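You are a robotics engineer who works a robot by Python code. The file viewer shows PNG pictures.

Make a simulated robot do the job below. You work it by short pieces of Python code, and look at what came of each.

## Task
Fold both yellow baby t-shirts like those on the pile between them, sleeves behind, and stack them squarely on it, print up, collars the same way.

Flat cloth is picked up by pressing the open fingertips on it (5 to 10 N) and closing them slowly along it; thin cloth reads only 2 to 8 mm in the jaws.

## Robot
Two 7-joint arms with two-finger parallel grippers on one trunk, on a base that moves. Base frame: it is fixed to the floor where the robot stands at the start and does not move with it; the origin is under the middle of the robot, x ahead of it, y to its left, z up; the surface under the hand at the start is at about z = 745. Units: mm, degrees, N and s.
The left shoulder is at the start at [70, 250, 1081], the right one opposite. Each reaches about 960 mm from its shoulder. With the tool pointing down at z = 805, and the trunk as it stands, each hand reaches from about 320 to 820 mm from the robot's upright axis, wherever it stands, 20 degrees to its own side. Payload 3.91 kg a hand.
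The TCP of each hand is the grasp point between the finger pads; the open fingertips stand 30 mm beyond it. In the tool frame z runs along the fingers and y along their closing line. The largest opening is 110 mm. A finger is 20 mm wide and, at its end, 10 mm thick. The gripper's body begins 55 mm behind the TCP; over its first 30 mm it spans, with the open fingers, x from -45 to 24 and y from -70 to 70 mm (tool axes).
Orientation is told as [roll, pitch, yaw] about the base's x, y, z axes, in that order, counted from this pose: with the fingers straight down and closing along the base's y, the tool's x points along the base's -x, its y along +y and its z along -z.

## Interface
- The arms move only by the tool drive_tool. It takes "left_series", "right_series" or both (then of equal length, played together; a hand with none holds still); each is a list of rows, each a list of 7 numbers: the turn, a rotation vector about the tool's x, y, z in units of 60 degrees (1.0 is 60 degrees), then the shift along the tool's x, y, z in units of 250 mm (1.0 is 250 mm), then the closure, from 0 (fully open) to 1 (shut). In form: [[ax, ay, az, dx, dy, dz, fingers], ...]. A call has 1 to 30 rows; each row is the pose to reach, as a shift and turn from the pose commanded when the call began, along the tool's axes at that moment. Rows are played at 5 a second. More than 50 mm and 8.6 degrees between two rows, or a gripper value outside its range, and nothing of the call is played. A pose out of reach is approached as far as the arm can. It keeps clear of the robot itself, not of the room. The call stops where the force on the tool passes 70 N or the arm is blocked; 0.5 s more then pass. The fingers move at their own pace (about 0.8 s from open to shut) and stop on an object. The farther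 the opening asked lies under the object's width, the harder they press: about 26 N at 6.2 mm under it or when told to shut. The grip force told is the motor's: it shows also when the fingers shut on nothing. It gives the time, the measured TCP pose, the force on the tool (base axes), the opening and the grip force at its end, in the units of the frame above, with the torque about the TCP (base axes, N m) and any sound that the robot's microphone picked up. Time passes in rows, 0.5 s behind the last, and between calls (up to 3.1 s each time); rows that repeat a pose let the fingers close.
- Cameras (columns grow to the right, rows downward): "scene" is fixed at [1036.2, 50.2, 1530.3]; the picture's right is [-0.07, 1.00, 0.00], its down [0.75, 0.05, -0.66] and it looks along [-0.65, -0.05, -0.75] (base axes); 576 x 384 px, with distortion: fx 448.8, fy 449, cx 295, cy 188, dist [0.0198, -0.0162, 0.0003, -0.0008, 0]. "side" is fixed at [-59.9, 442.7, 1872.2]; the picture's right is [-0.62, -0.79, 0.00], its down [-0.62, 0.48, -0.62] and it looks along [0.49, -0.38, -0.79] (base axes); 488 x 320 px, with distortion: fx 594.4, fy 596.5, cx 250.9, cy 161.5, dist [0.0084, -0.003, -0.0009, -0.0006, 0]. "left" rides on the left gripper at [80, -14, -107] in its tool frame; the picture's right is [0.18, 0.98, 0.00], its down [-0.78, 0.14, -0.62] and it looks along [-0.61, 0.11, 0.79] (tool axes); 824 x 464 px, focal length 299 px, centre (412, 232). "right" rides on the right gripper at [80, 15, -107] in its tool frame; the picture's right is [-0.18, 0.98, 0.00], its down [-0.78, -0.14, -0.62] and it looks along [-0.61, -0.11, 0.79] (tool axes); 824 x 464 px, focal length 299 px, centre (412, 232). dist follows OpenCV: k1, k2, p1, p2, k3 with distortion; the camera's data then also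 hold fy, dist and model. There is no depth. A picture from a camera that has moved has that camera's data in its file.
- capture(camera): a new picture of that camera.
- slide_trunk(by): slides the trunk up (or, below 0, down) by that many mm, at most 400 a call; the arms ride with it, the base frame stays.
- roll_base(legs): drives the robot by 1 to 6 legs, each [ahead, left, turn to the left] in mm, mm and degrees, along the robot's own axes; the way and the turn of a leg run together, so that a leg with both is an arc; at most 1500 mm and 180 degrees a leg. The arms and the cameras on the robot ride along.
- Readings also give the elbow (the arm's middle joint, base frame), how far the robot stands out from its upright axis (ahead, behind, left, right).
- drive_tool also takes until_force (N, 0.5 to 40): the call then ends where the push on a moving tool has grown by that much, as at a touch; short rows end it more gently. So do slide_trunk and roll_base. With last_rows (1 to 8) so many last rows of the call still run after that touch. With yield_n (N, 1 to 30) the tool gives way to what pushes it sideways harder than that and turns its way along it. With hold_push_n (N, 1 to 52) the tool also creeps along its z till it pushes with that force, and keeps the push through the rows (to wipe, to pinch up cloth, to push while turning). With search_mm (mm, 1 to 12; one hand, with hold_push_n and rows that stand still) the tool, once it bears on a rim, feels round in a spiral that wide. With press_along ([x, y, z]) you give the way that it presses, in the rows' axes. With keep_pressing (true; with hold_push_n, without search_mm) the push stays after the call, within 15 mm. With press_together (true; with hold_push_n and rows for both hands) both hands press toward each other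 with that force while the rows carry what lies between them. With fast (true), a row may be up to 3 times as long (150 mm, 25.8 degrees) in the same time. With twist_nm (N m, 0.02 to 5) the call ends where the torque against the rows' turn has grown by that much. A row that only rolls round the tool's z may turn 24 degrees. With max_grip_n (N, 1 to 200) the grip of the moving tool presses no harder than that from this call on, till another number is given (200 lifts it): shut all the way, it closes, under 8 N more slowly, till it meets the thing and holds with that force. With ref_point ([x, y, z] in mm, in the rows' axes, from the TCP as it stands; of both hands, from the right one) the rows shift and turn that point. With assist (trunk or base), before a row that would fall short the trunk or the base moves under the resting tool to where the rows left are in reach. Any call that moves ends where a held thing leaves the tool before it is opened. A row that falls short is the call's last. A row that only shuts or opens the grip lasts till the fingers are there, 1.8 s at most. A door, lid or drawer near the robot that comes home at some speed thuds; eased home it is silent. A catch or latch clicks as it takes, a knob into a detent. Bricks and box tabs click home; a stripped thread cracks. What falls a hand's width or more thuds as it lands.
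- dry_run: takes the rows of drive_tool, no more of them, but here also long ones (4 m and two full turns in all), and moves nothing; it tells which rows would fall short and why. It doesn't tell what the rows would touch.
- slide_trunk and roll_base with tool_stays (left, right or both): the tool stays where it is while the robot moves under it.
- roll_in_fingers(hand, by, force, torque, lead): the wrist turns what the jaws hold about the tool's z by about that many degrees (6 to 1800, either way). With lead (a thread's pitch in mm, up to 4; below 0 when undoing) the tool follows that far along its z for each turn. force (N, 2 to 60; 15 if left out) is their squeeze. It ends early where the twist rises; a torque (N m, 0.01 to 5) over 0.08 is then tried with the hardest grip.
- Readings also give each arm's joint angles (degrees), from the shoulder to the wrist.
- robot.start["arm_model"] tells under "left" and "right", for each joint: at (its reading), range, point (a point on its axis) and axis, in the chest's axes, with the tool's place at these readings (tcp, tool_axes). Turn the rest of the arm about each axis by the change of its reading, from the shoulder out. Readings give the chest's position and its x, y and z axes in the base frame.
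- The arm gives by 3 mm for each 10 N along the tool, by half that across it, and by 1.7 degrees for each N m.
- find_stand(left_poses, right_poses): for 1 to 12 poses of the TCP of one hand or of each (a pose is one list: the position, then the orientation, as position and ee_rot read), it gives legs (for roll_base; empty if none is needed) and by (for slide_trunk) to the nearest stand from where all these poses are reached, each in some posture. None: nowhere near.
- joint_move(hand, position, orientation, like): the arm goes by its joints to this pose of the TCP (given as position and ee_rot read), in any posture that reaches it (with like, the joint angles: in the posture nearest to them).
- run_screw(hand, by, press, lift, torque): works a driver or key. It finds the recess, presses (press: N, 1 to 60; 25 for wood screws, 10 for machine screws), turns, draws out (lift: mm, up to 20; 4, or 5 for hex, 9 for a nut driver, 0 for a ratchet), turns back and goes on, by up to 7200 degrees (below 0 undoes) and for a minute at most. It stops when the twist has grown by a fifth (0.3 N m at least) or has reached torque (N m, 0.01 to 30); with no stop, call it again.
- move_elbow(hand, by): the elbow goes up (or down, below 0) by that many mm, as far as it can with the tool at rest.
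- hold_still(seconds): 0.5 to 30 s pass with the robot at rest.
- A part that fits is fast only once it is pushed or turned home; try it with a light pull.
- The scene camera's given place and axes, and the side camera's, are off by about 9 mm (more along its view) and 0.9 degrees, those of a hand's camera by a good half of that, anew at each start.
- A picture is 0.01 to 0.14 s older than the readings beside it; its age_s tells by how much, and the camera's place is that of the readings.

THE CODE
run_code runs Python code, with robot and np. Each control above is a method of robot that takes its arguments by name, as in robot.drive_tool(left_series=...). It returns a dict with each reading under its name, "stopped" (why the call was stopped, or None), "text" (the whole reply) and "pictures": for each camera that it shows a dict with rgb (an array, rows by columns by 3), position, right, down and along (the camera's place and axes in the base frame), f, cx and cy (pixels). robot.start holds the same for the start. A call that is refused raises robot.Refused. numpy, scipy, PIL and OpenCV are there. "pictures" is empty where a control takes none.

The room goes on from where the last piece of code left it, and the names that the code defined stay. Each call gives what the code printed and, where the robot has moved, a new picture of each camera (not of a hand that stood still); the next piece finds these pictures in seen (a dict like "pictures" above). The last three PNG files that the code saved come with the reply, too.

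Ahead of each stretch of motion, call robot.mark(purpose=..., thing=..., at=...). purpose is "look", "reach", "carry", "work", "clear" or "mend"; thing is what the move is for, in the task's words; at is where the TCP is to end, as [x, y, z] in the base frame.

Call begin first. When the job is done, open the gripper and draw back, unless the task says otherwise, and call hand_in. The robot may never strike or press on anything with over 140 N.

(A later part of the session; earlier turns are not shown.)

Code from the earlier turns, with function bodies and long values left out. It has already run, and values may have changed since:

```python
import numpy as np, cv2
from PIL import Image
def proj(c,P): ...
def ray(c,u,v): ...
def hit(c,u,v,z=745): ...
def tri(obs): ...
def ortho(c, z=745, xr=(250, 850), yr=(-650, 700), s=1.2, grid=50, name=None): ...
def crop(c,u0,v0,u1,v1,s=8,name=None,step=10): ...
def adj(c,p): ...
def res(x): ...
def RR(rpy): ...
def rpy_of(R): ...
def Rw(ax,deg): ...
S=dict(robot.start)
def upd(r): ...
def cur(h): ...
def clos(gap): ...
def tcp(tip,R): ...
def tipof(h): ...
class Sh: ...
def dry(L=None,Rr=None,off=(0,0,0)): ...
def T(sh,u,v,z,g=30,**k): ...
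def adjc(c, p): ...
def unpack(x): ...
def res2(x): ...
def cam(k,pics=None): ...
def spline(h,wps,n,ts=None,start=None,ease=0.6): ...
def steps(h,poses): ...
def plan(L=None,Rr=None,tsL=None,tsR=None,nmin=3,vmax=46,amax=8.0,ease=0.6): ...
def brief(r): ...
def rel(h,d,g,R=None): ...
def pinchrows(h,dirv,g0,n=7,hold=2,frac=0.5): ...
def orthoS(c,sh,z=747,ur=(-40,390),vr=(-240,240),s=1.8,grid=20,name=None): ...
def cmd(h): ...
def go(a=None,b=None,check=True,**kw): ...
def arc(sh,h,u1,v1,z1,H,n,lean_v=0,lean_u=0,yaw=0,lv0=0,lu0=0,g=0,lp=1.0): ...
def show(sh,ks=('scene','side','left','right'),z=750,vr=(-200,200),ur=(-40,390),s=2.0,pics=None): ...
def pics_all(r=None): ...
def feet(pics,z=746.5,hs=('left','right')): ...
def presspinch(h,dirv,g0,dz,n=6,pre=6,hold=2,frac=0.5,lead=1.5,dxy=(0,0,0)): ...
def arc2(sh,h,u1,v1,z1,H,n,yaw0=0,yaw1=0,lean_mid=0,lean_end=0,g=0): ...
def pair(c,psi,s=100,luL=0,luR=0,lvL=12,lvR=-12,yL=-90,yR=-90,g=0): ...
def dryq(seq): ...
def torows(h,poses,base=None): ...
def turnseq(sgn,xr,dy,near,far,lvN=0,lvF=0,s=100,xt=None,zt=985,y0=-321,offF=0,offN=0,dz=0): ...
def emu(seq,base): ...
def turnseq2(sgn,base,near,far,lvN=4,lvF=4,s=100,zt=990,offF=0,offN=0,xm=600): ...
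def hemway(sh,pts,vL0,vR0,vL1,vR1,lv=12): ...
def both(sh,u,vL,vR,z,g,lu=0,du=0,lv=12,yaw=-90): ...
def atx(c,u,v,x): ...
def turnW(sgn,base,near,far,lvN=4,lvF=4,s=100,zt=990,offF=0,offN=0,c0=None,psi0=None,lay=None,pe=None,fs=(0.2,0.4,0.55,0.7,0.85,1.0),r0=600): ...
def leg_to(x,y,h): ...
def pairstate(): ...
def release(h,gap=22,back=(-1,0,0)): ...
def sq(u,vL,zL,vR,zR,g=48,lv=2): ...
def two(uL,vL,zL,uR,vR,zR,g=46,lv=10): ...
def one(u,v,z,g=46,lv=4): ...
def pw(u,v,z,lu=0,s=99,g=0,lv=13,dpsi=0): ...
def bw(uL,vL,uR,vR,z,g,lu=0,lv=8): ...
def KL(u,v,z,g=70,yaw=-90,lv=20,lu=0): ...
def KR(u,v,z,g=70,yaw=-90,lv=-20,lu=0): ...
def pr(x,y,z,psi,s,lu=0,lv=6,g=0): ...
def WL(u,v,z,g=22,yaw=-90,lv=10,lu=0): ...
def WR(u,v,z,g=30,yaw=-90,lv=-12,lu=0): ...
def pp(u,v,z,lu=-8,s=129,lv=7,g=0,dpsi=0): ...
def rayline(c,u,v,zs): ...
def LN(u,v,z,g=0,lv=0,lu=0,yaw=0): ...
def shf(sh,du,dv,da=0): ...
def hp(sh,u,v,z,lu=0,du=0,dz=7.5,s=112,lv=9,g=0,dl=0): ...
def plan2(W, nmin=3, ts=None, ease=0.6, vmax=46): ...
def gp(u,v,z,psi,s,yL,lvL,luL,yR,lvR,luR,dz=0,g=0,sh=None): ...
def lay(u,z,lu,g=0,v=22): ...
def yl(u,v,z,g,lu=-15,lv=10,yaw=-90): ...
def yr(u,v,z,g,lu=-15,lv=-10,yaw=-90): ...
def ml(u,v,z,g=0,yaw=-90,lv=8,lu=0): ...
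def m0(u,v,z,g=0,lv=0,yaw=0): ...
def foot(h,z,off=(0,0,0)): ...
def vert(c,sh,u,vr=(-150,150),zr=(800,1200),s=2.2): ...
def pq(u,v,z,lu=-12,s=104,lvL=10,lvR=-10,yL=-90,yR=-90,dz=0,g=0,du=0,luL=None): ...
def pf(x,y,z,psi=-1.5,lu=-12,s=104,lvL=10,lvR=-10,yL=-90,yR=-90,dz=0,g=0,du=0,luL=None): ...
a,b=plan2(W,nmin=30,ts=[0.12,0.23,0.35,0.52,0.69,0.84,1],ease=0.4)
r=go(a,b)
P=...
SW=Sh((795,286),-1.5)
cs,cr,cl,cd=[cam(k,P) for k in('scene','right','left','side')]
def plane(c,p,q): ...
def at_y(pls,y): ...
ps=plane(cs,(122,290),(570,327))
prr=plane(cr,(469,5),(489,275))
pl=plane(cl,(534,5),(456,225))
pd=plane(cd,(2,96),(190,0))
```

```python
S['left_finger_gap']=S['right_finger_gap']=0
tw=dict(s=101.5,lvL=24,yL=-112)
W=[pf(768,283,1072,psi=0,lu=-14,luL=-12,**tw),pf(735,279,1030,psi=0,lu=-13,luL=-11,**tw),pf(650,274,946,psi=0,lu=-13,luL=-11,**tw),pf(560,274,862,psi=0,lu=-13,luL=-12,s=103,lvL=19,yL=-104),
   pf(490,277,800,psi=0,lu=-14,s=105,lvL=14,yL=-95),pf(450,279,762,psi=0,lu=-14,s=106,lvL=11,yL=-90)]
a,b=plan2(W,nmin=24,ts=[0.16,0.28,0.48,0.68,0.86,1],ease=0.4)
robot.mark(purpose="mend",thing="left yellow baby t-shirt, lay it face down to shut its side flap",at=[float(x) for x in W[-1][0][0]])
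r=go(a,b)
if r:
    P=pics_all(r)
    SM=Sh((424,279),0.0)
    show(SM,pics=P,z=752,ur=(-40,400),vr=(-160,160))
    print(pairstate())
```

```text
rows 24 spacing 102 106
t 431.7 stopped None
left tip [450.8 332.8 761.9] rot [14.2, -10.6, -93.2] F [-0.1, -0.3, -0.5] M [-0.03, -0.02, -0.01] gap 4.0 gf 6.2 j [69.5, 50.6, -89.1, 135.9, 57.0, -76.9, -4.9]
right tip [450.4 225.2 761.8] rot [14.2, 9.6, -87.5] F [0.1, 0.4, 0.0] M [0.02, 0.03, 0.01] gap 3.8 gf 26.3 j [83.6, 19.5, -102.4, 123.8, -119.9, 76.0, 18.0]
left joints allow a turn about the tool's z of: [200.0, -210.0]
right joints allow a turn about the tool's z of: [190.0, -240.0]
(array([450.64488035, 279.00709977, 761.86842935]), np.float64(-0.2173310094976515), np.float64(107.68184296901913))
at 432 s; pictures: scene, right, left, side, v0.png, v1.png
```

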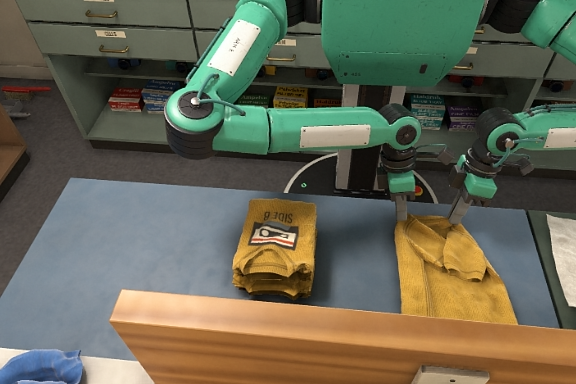

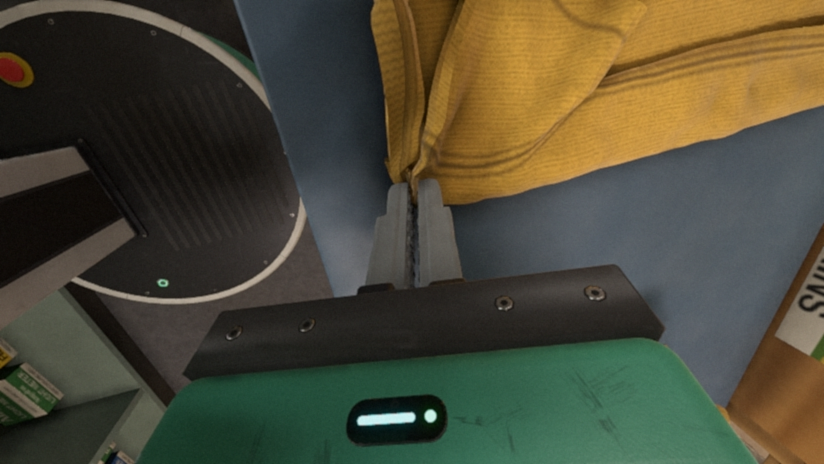

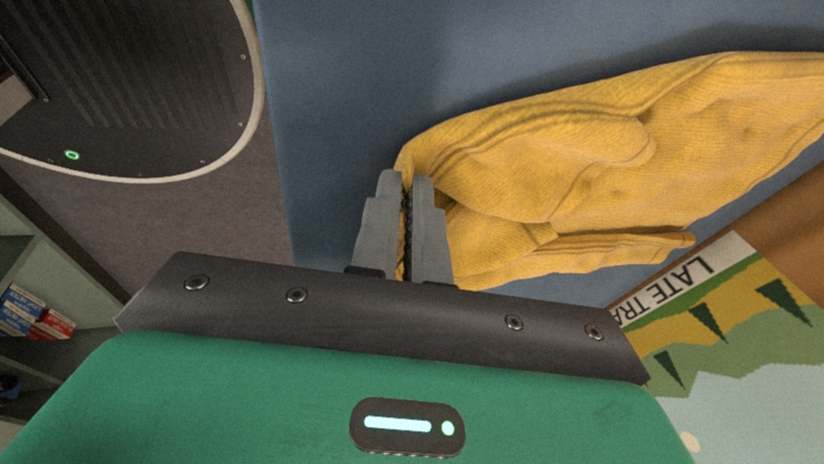

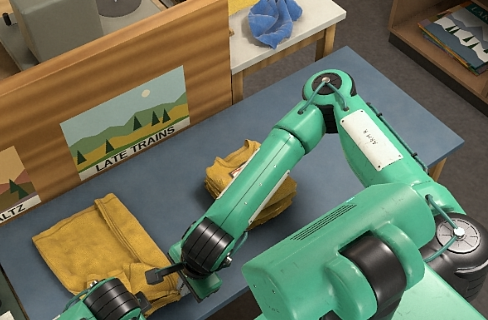

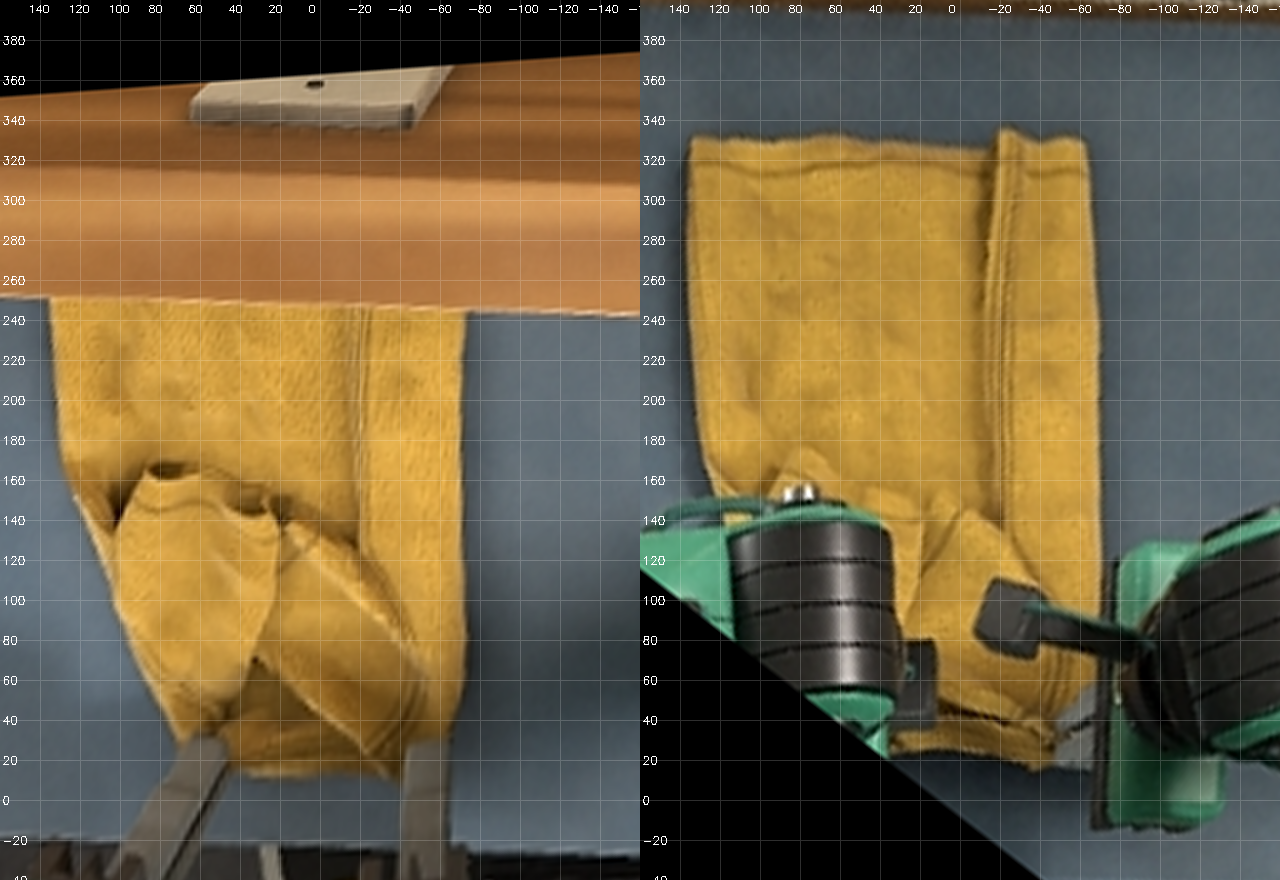

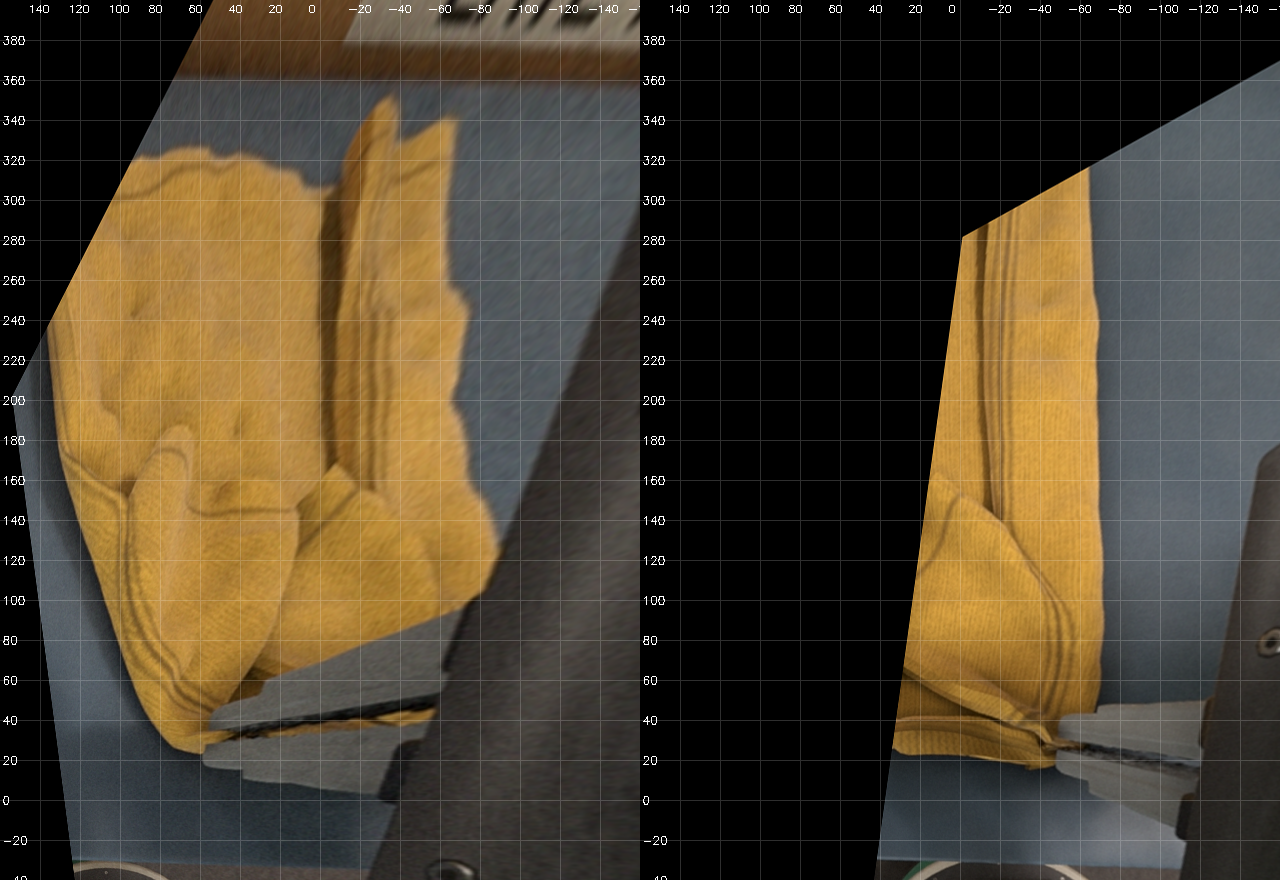

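```python
S['left_finger_gap']=S['right_finger_gap']=0
W=[pf(438,279,753,psi=0,lu=-14,s=106,lvL=11),pf(436,279,753.5,psi=0,lu=-14,s=106,lvL=11,g=17),pf(412,279,756,psi=0,lu=-10,s=106,lvL=11,g=18),pf(404,279,775,psi=0,lu=-6,s=110,lvL=11,g=24)]
a1,b1=plan2(W,nmin=10,ts=[0.25,0.5,0.8,1],ease=0.0)
sL=(a1[-1][0],a1[-1][1],a1[-1][2]); sR=(b1[-1][0],b1[-1][1],b1[-1][2])
WL=[ml(20,85,825,g=28,yaw=-78,lv=10,lu=-3),ml(180,125,835,g=30,yaw=-35,lv=6,lu=0),ml(298,126,785,g=30,yaw=0,lv=4,lu=0)]
WR=[ml(-10,-50,820,g=24,yaw=-86,lv=-9,lu=-3),ml(50,0,830,g=24,yaw=-55,lv=-5,lu=-2),ml(118,55,800,g=24,yaw=-18,lv=0,lu=0)]
a2=spline('left',WL,17,[0.2,0.6,1],start=sL,ease=0.4); b2=spline('right',WR,17,[0.2,0.6,1],start=sR,ease=0.4)
print(steps('left',a1+a2),steps('right',b1+b2))
print(robot.dry_run(left_series=torows('left',a1+a2),right_series=torows('right',b1+b2))['text'])
print([round(q[2]) for q in a1])
```

```text
rows 10 spacing 106 110
(np.float64(33.42943524851993), 7.8866150509310815) (np.float64(17.060673225429564), 6.499073711621784)
every row is in reach
[0, 0, 3, 10, 17, 17, 18, 18, 21, 24]
at 432 s; pictures: scene, side
```

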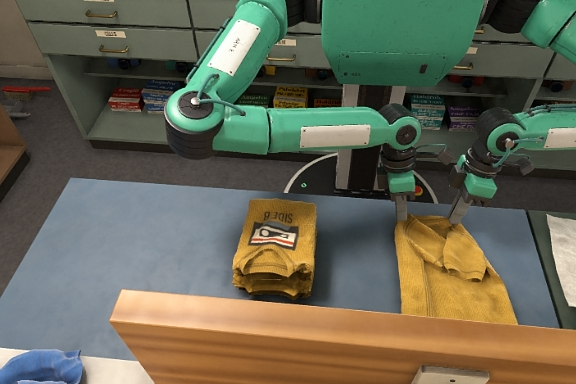

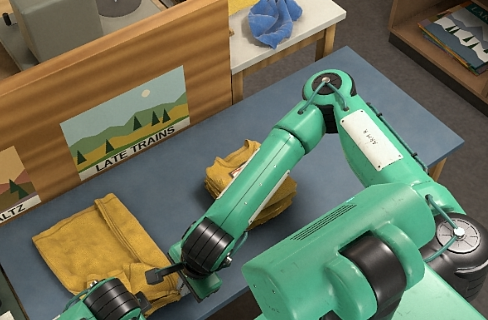

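```python
robot.mark(purpose="mend",thing="left yellow baby t-shirt, set the shoulders down",at=[float(x) for x in a1[4][0]])
r=go(a1[:5],b1[:5])
if r and not r['stopped'] and S['left_finger_gap']>10 and S['right_finger_gap']>10:
    robot.mark(purpose="reach",thing="left yellow baby t-shirt, hem corner and sleeve of the open flap",at=[float(x) for x in WL[-1][0]])
    r=go(a1[5:]+a2,b1[5:]+b2)
    P=pics_all(r)
    show(SM,pics=P,z=750,ur=(-40,400),vr=(-140,180))
```

```text
t 437.8 stopped None
left tip [436.1 331.6 753.5] rot [14.2, -10.8, -92.4] F [0.3, -0.3, -0.4] M [0.02, 0.02, 0.01] gap 17.4 gf 0.1 j [67.8, 50.6, -89.9, 137.7, 54.2, -77.3, -2.2]
right tip [436.2 225.9 753.7] rot [14.1, 9.6, -87.5] F [0.0, -0.1, 0.0] M [0.0, 0.01, 0.01] gap 16.8 gf 0.0 j [82.4, 18.9, -103.2, 125.0, -121.8, 76.8, 20.1]
left joints allow a turn about the tool's z of: [200.0, -210.0]
right joints allow a turn about the tool's z of: [190.0, -240.0]
t 442.7 stopped None
left tip [721.4 405.5 785.7] rot [-3.8, -0.2, 0.0] F [0.1, 0.0, -0.1] M [-0.01, 0.03, 0.0] gap 30.4 gf 0.0 j [78.8, 34.3, -82.4, 77.4, 83.2, -86.4, 42.4]
right tip [541.6 333.6 801.1] rot [0.1, 0.2, -18.2] F [-0.3, -0.1, 0.1] M [0.0, -0.03, 0.01] gap 23.9 gf 0.0 j [88.6, -0.1, -96.8, 86.2, -91.1, 82.9, -75.2]
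left joints allow a turn about the tool's z of: [210.0, -130.0]
right joints allow a turn about the tool's z of: [250.0, -90.0]
at 443 s; pictures: scene, right, left, side, v0.png, v1.png
```

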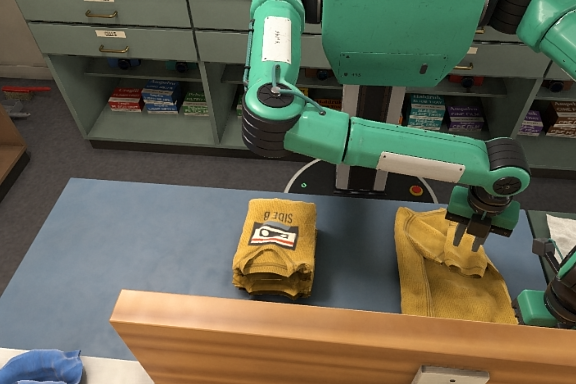

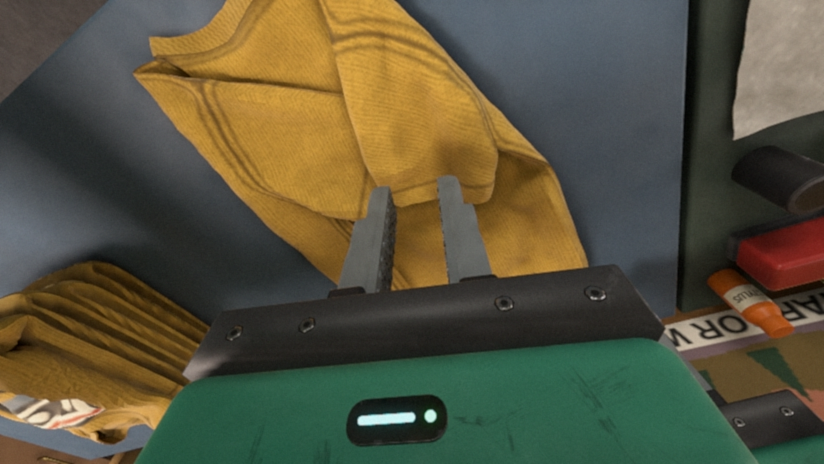

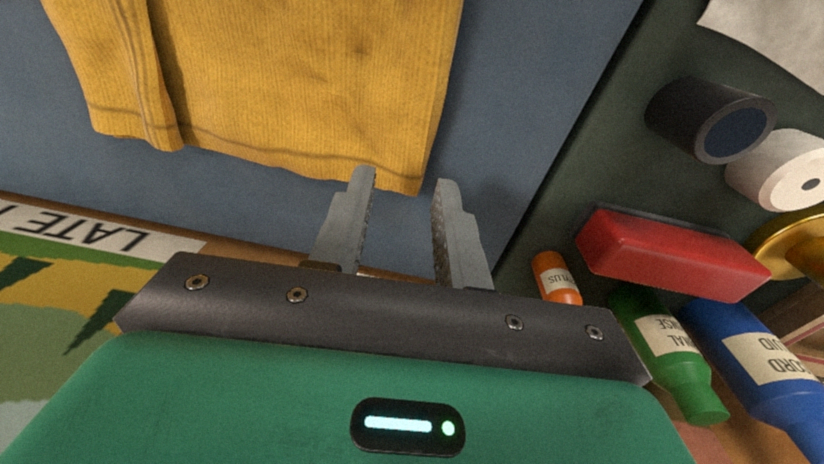

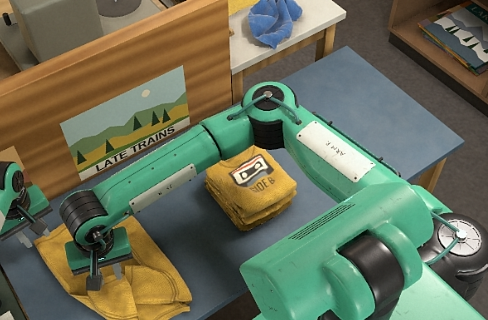

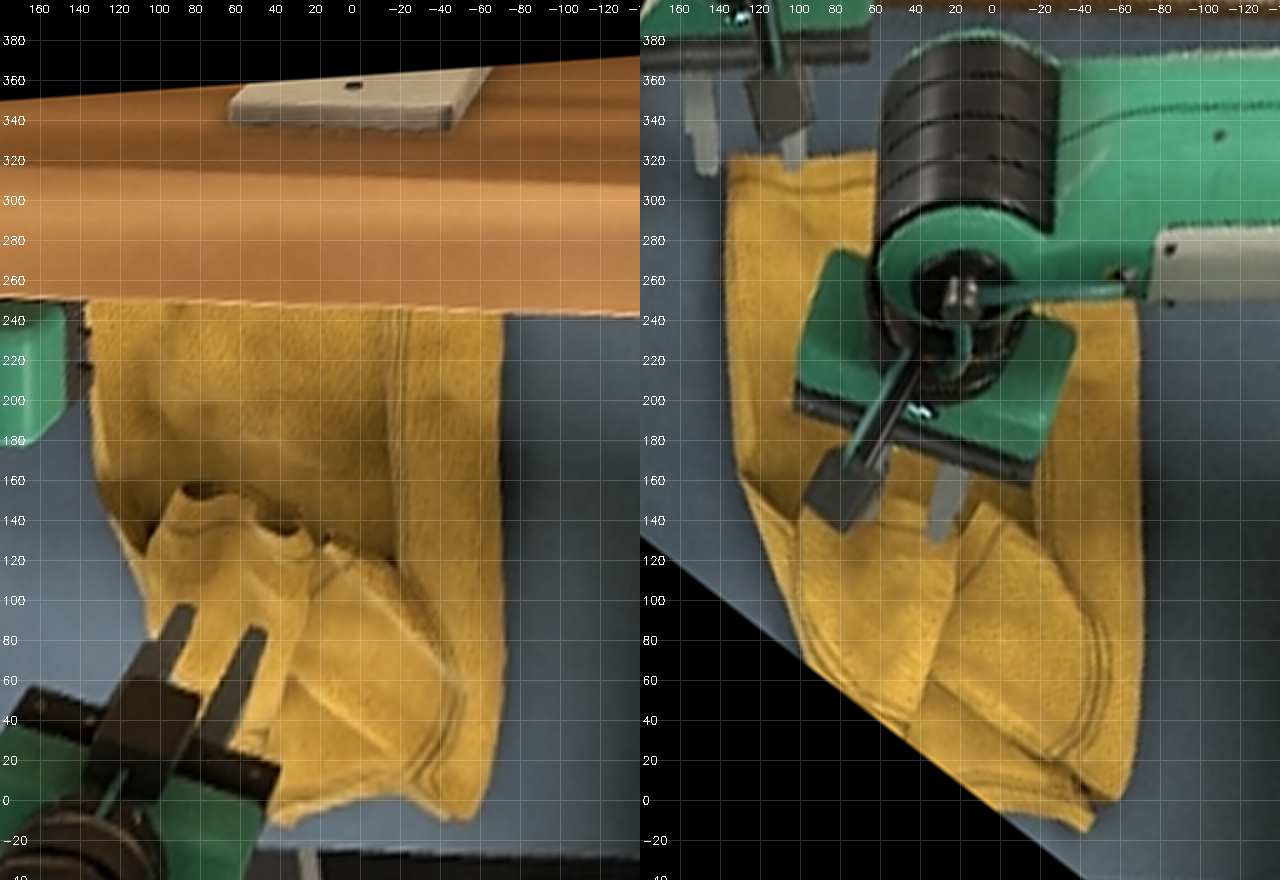

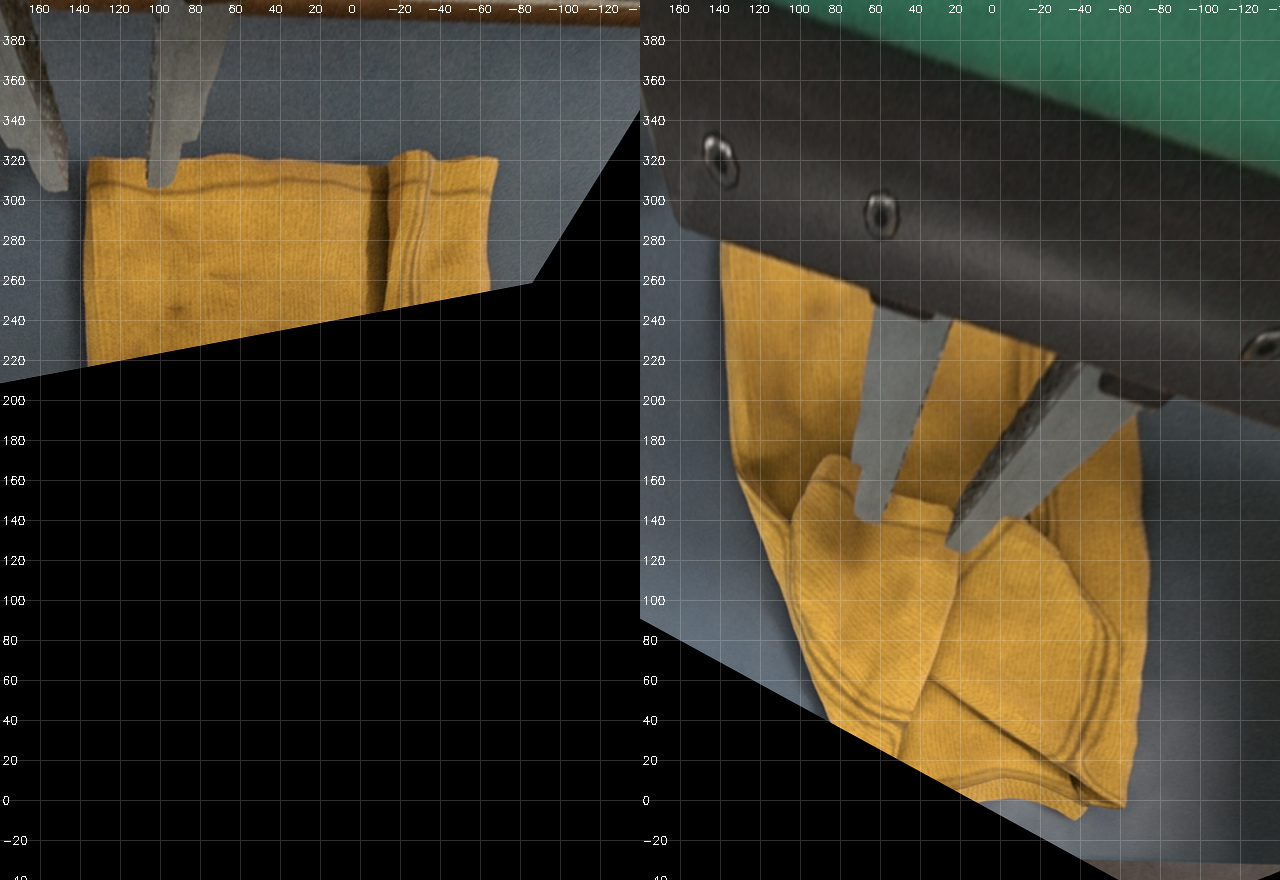

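```python
robot.mark(purpose="mend",thing="left yellow baby t-shirt, pinch hem corner and sleeve of the open flap",at=[float(x) for x in ml(303,114,746,yaw=0,lv=3)[0]])
a,b=plan2([(ml(303,127,762,g=30,yaw=0,lv=3,lu=0),ml(121,60,767,g=22,yaw=-20,lv=0,lu=0))],nmin=3)
r=go(a,b)
if r and not r['stopped']:
    a=presspinch('left',-SM.v,30,14,n=6,pre=6)
    b=presspinch('right',SM.v,22,15,n=6,pre=6,frac=0,lead=0)
    r=go(a,b,check=False,hold_push_n=5)
    P=pics_all(r)
    print(SM.inv(tipof('left')),SM.inv(tipof('right')))
    Image.fromarray(np.hstack([crop(P['left'],300,60,540,270,s=4,step=0),crop(P['right'],300,60,540,270,s=4,step=0)])).save('a.png')
```

```text
rows 3 spacing 194 194
t 443.9 stopped None
left tip [727.2 406.1 762. ] rot [-3.1, 0.2, 0.1] F [0.3, -0.2, -0.4] M [0.02, 0.05, 0.0] gap 30.4 gf 0.0 j [77.3, 32.9, -82.9, 74.8, 81.9, -85.3, 41.3]
right tip [545.7 339.5 766.1] rot [0.1, 0.0, -19.5] F [-0.3, -0.2, 0.1] M [0.02, -0.04, -0.01] gap 23.9 gf 0.1 j [85.9, -1.4, -98.9, 83.6, -93.5, 80.6, -74.6]
left joints allow a turn about the tool's z of: [210.0, -130.0]
right joints allow a turn about the tool's z of: [250.0, -90.0]
t 451.7 stopped None
left tip [727.8 391.7 744. ] rot [-2.9, -0.1, 0.0] F [0.3, 0.1, 3.5] M [-0.04, 0.07, 0.0] gap 3.9 gf 9.1 j [75.7, 31.1, -82.9, 73.6, 80.3, -84.0, 41.8]
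right tip [545.1 340.3 747.9] rot [0.5, -0.3, -20.0] F [-0.2, -0.1, 5.4] M [0.02, 0.0, 0.01] gap 2.3 gf 26.5 j [84.5, -1.7, -100.1, 83.0, -95.0, 79.1, -74.1]
left joints allow a turn about the tool's z of: [210.0, -130.0]
right joints allow a turn about the tool's z of: [250.0, -90.0]
[303.7522928  112.6822118  744.03846492] [121.1371398   61.29228572 747.90155352]
at 452 s; pictures: scene, right, left, side, a.png
```

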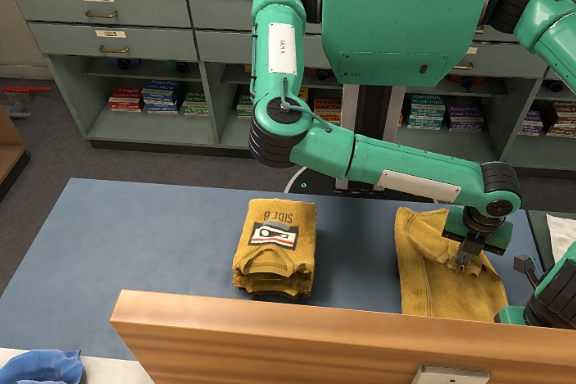

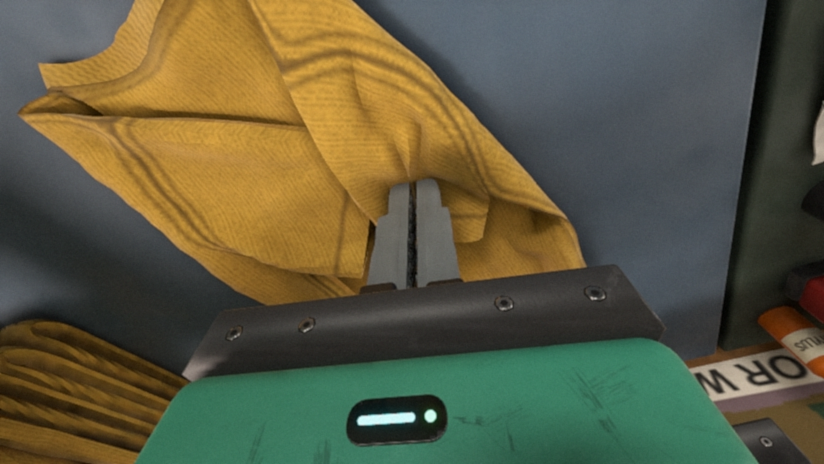

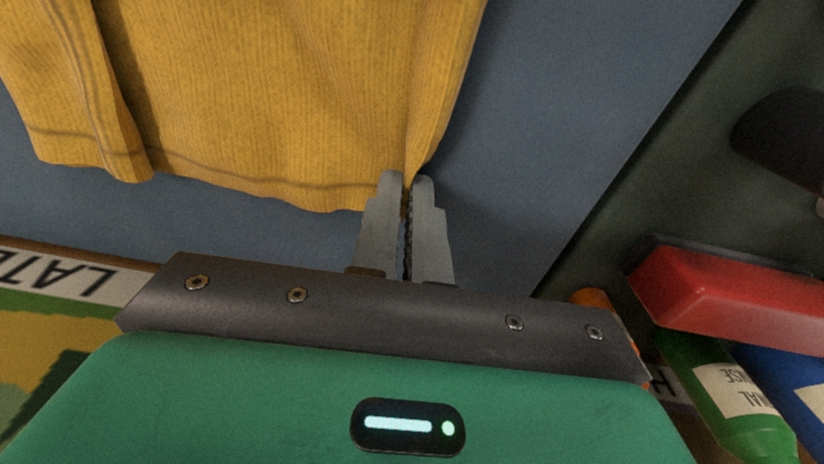

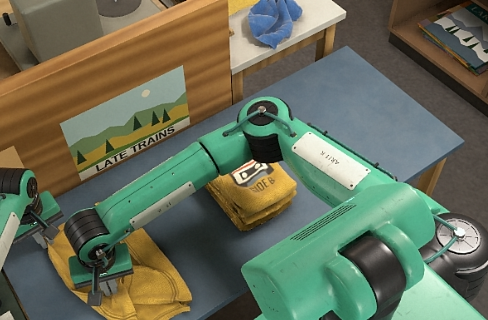

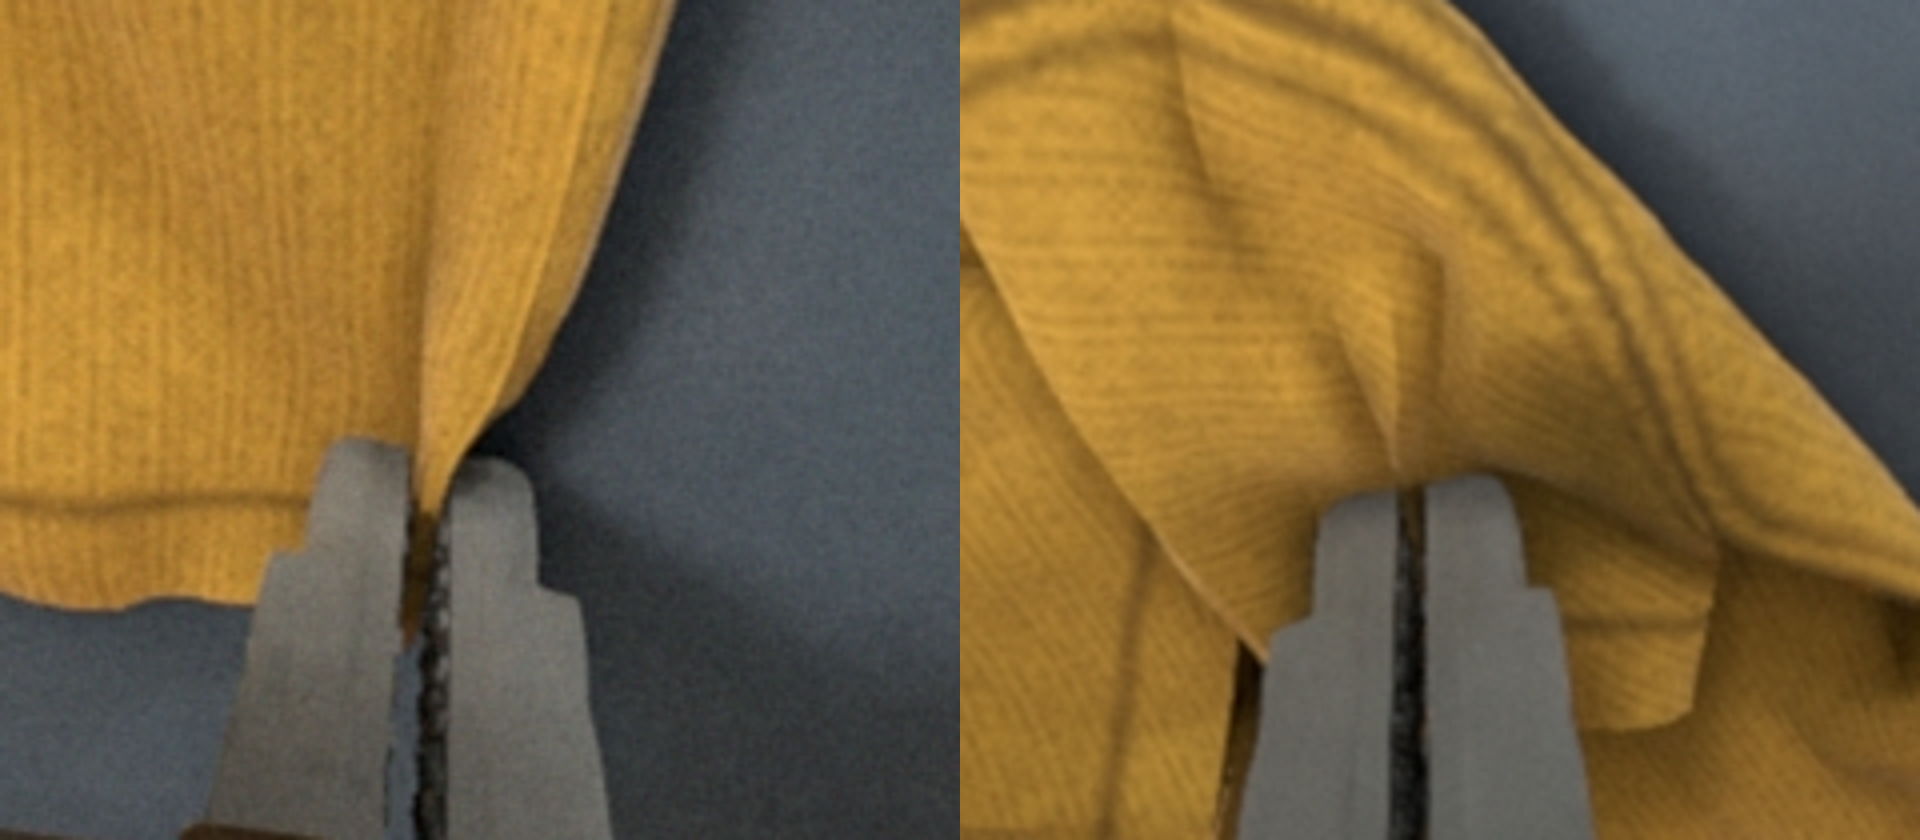

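```python
S['left_finger_gap']=S['right_finger_gap']=0
W=[(ml(303,109,762,yaw=0,lv=3),ml(120,57,768,yaw=-22,lv=0)),
   (ml(303,82,785,yaw=0,lv=5),ml(115,32,786,yaw=-40,lv=0)),
   (ml(303,50,777,yaw=0,lv=9),ml(106,4,778,yaw=-58,lv=0)),
   (ml(303,31,758,yaw=0,lv=14),ml(101,-9,762,yaw=-68,lv=0))]
a,b=plan2(W,nmin=13)
robot.mark(purpose="mend",thing="left yellow baby t-shirt, fold the side flap onto its back",at=[float(x) for x in W[-1][0][0]])
r=go(a,b)
if r:
    P=pics_all(r)
    show(SM,pics=P,z=752,ur=(-40,400),vr=(-140,180))
```

```text
rows 13 spacing 190 206
t 454.8 stopped None
left tip [726.7 309.9 756.9] rot [-14.0, 0.1, 0.0] F [0.5, 0.0, -0.7] M [0.0, 0.08, -0.01] gap 3.6 gf 9.3 j [73.5, 26.9, -78.4, 73.3, 84.7, -79.6, 43.8]
right tip [524.8 269.  762.2] rot [-0.1, -0.1, -67.7] F [0.0, -0.2, 0.4] M [0.04, 0.01, 0.02] gap 2.2 gf 25.8 j [85.5, 8.7, -99.3, 96.5, -95.8, 80.7, -23.5]
left joints allow a turn about the tool's z of: [210.0, -130.0]
right joints allow a turn about the tool's z of: [210.0, -140.0]
at 455 s; pictures: scene, right, left, side, v0.png, v1.png
```

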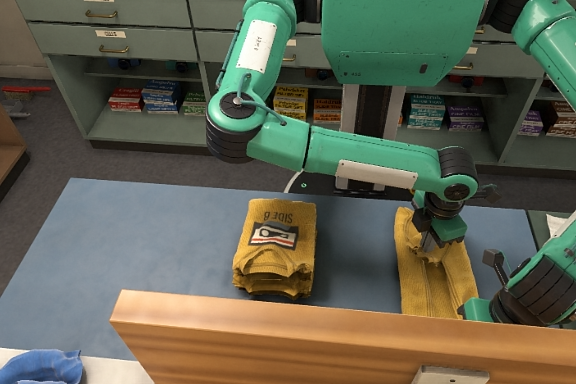

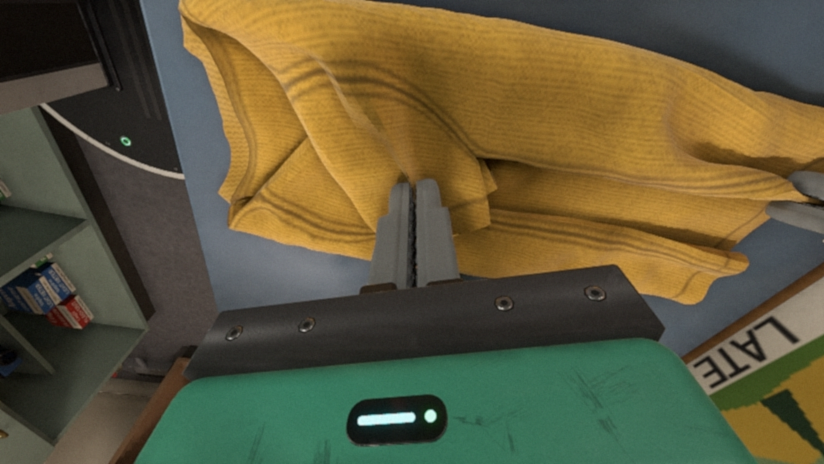

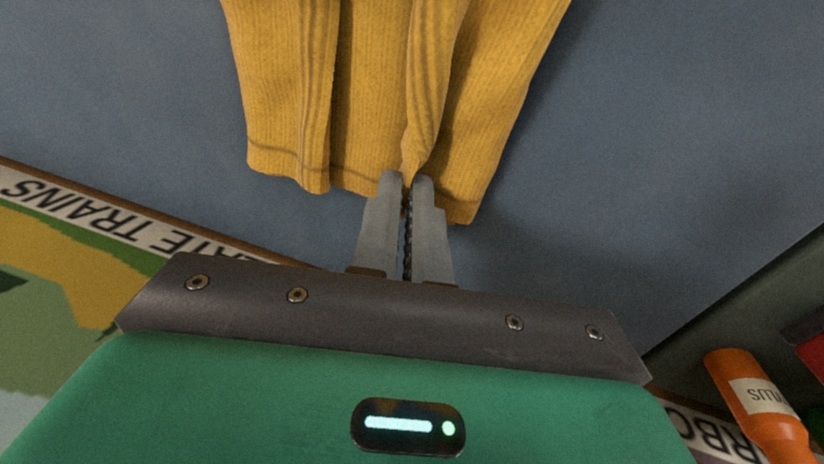

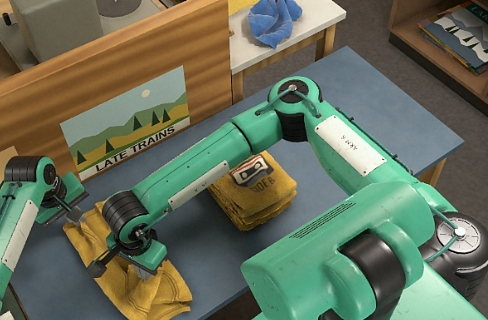

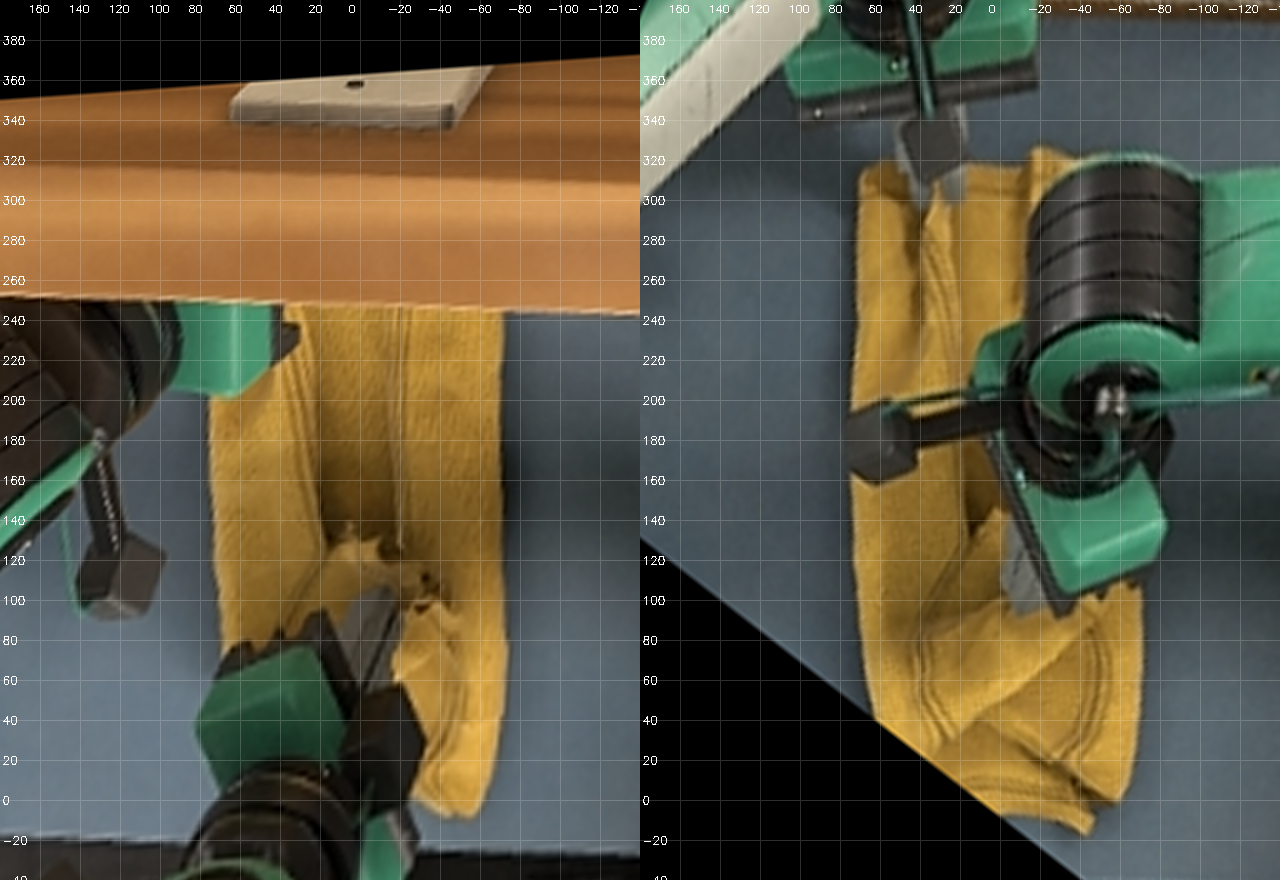

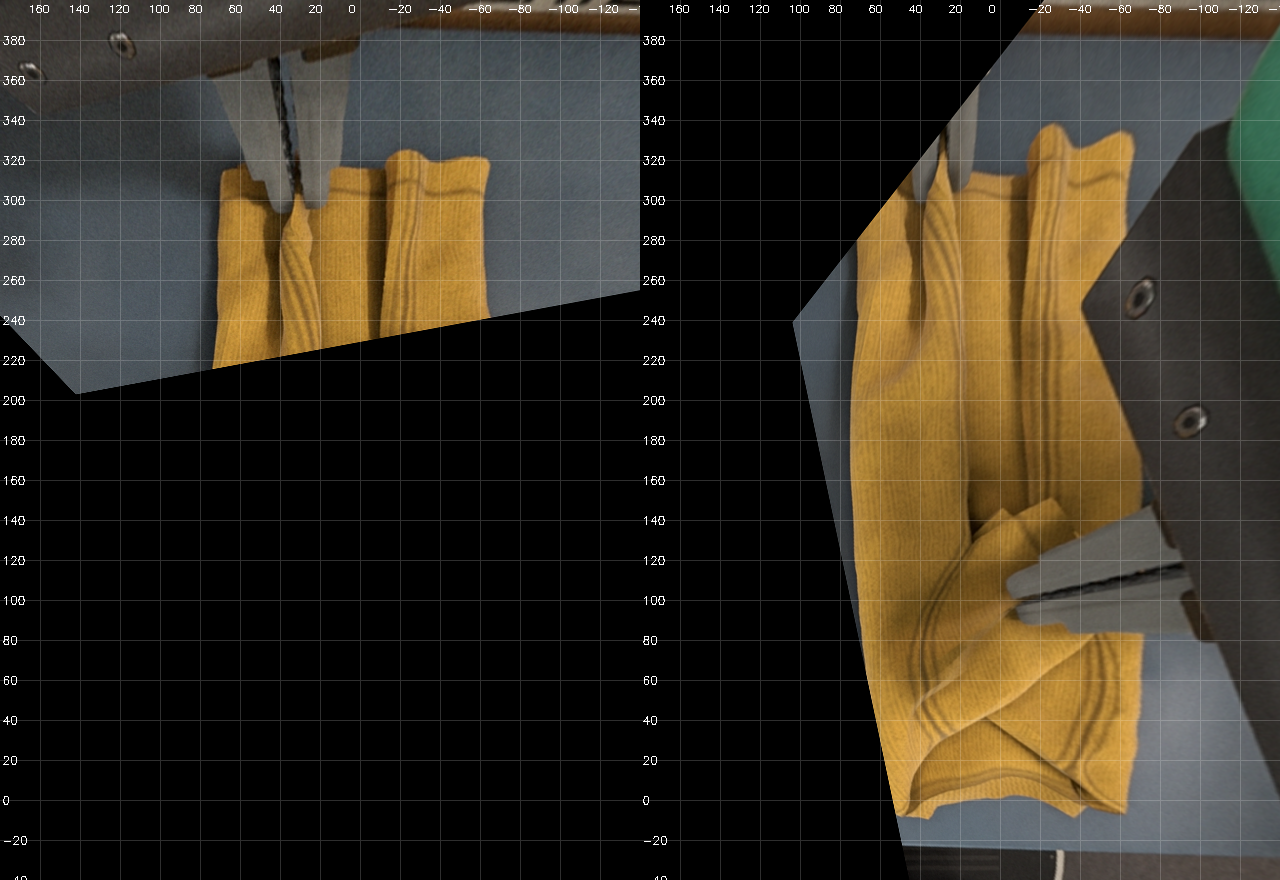

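```python
S['left_finger_gap']=S['right_finger_gap']=0
W=[(ml(303,26,756,yaw=0,lv=14),ml(101,-16,760,yaw=-68,lv=0)),(ml(303,24,756.5,yaw=0,lv=14,g=17),ml(101,-16,760,yaw=-68,lv=0,g=20))]
a,b=plan2(W,nmin=5,ts=[0.55,1],ease=0)
robot.mark(purpose="mend",thing="left yellow baby t-shirt, lay the side flap down",at=[float(x) for x in W[-1][0][0]])
r=go(a,b)
if r and not r['stopped'] and S['left_finger_gap']>10 and S['right_finger_gap']>10:
    WL=[ml(303,9,761,yaw=0,lv=14,g=18),ml(298,16,800,yaw=-10,lv=12,g=26),ml(298,48,812,yaw=-55,lv=12,g=30),ml(310,52,785,yaw=-90,lv=12,lu=2,g=30)]
    WR=[ml(101,-18,785,yaw=-68,lv=0,g=22),ml(120,-35,812,yaw=-74,lv=-5,g=26),ml(215,-55,818,yaw=-84,lv=-11,g=30),ml(311,-48.5,785,yaw=-90,lv=-12,lu=2,g=30)]
    a,b=plan(WL,WR,tsL=[0.17,0.33,0.66,1],tsR=[0.17,0.33,0.66,1],nmin=14,ease=0.3); print(len(a))
    robot.mark(purpose="reach",thing="left yellow baby t-shirt, both hem corners",at=[float(x) for x in WL[-1][0]])
    r=go(a,b)
    if r:
        P=pics_all(r)
        show(SM,pics=P,z=752,ur=(-40,400),vr=(-160,160))
```

```text
rows 5 spacing 206 206
t 460.6 stopped None
left tip [726.9 303.4 756.4] rot [-14.0, 0.2, 0.0] F [0.6, -0.1, -0.5] M [-0.01, 0.08, -0.02] gap 17.4 gf 0.0 j [73.5, 26.2, -78.3, 72.8, 84.6, -79.7, 44.1]
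right tip [525.7 263.  760.7] rot [-0.2, -0.1, -68.2] F [0.0, -0.1, 0.3] M [0.01, 0.02, 0.0] gap 20.3 gf 0.0 j [85.4, 9.5, -99.4, 96.9, -95.9, 80.6, -23.3]
left joints allow a turn about the tool's z of: [210.0, -130.0]
right joints allow a turn about the tool's z of: [210.0, -140.0]
20
t 465.1 stopped None
left tip [734.5 331.  784.9] rot [-1.9, -12.1, -89.7] F [0.2, -0.4, -0.7] M [0.03, 0.04, 0.0] gap 29.4 gf 0.0 j [77.0, 27.4, -79.0, 71.1, 87.4, -83.9, -47.9]
right tip [735.  231.  784.3] rot [-2.0, 12.0, -90.1] F [0.0, 0.1, 0.0] M [-0.01, 0.01, -0.01] gap 29.2 gf 0.0 j [83.0, 8.1, -89.8, 59.2, -86.5, 77.6, -40.1]
left joints allow a turn about the tool's z of: [120.0, -220.0]
right joints allow a turn about the tool's z of: [210.0, -130.0]
at 465 s; pictures: scene, right, left, side, v0.png, v1.png
```

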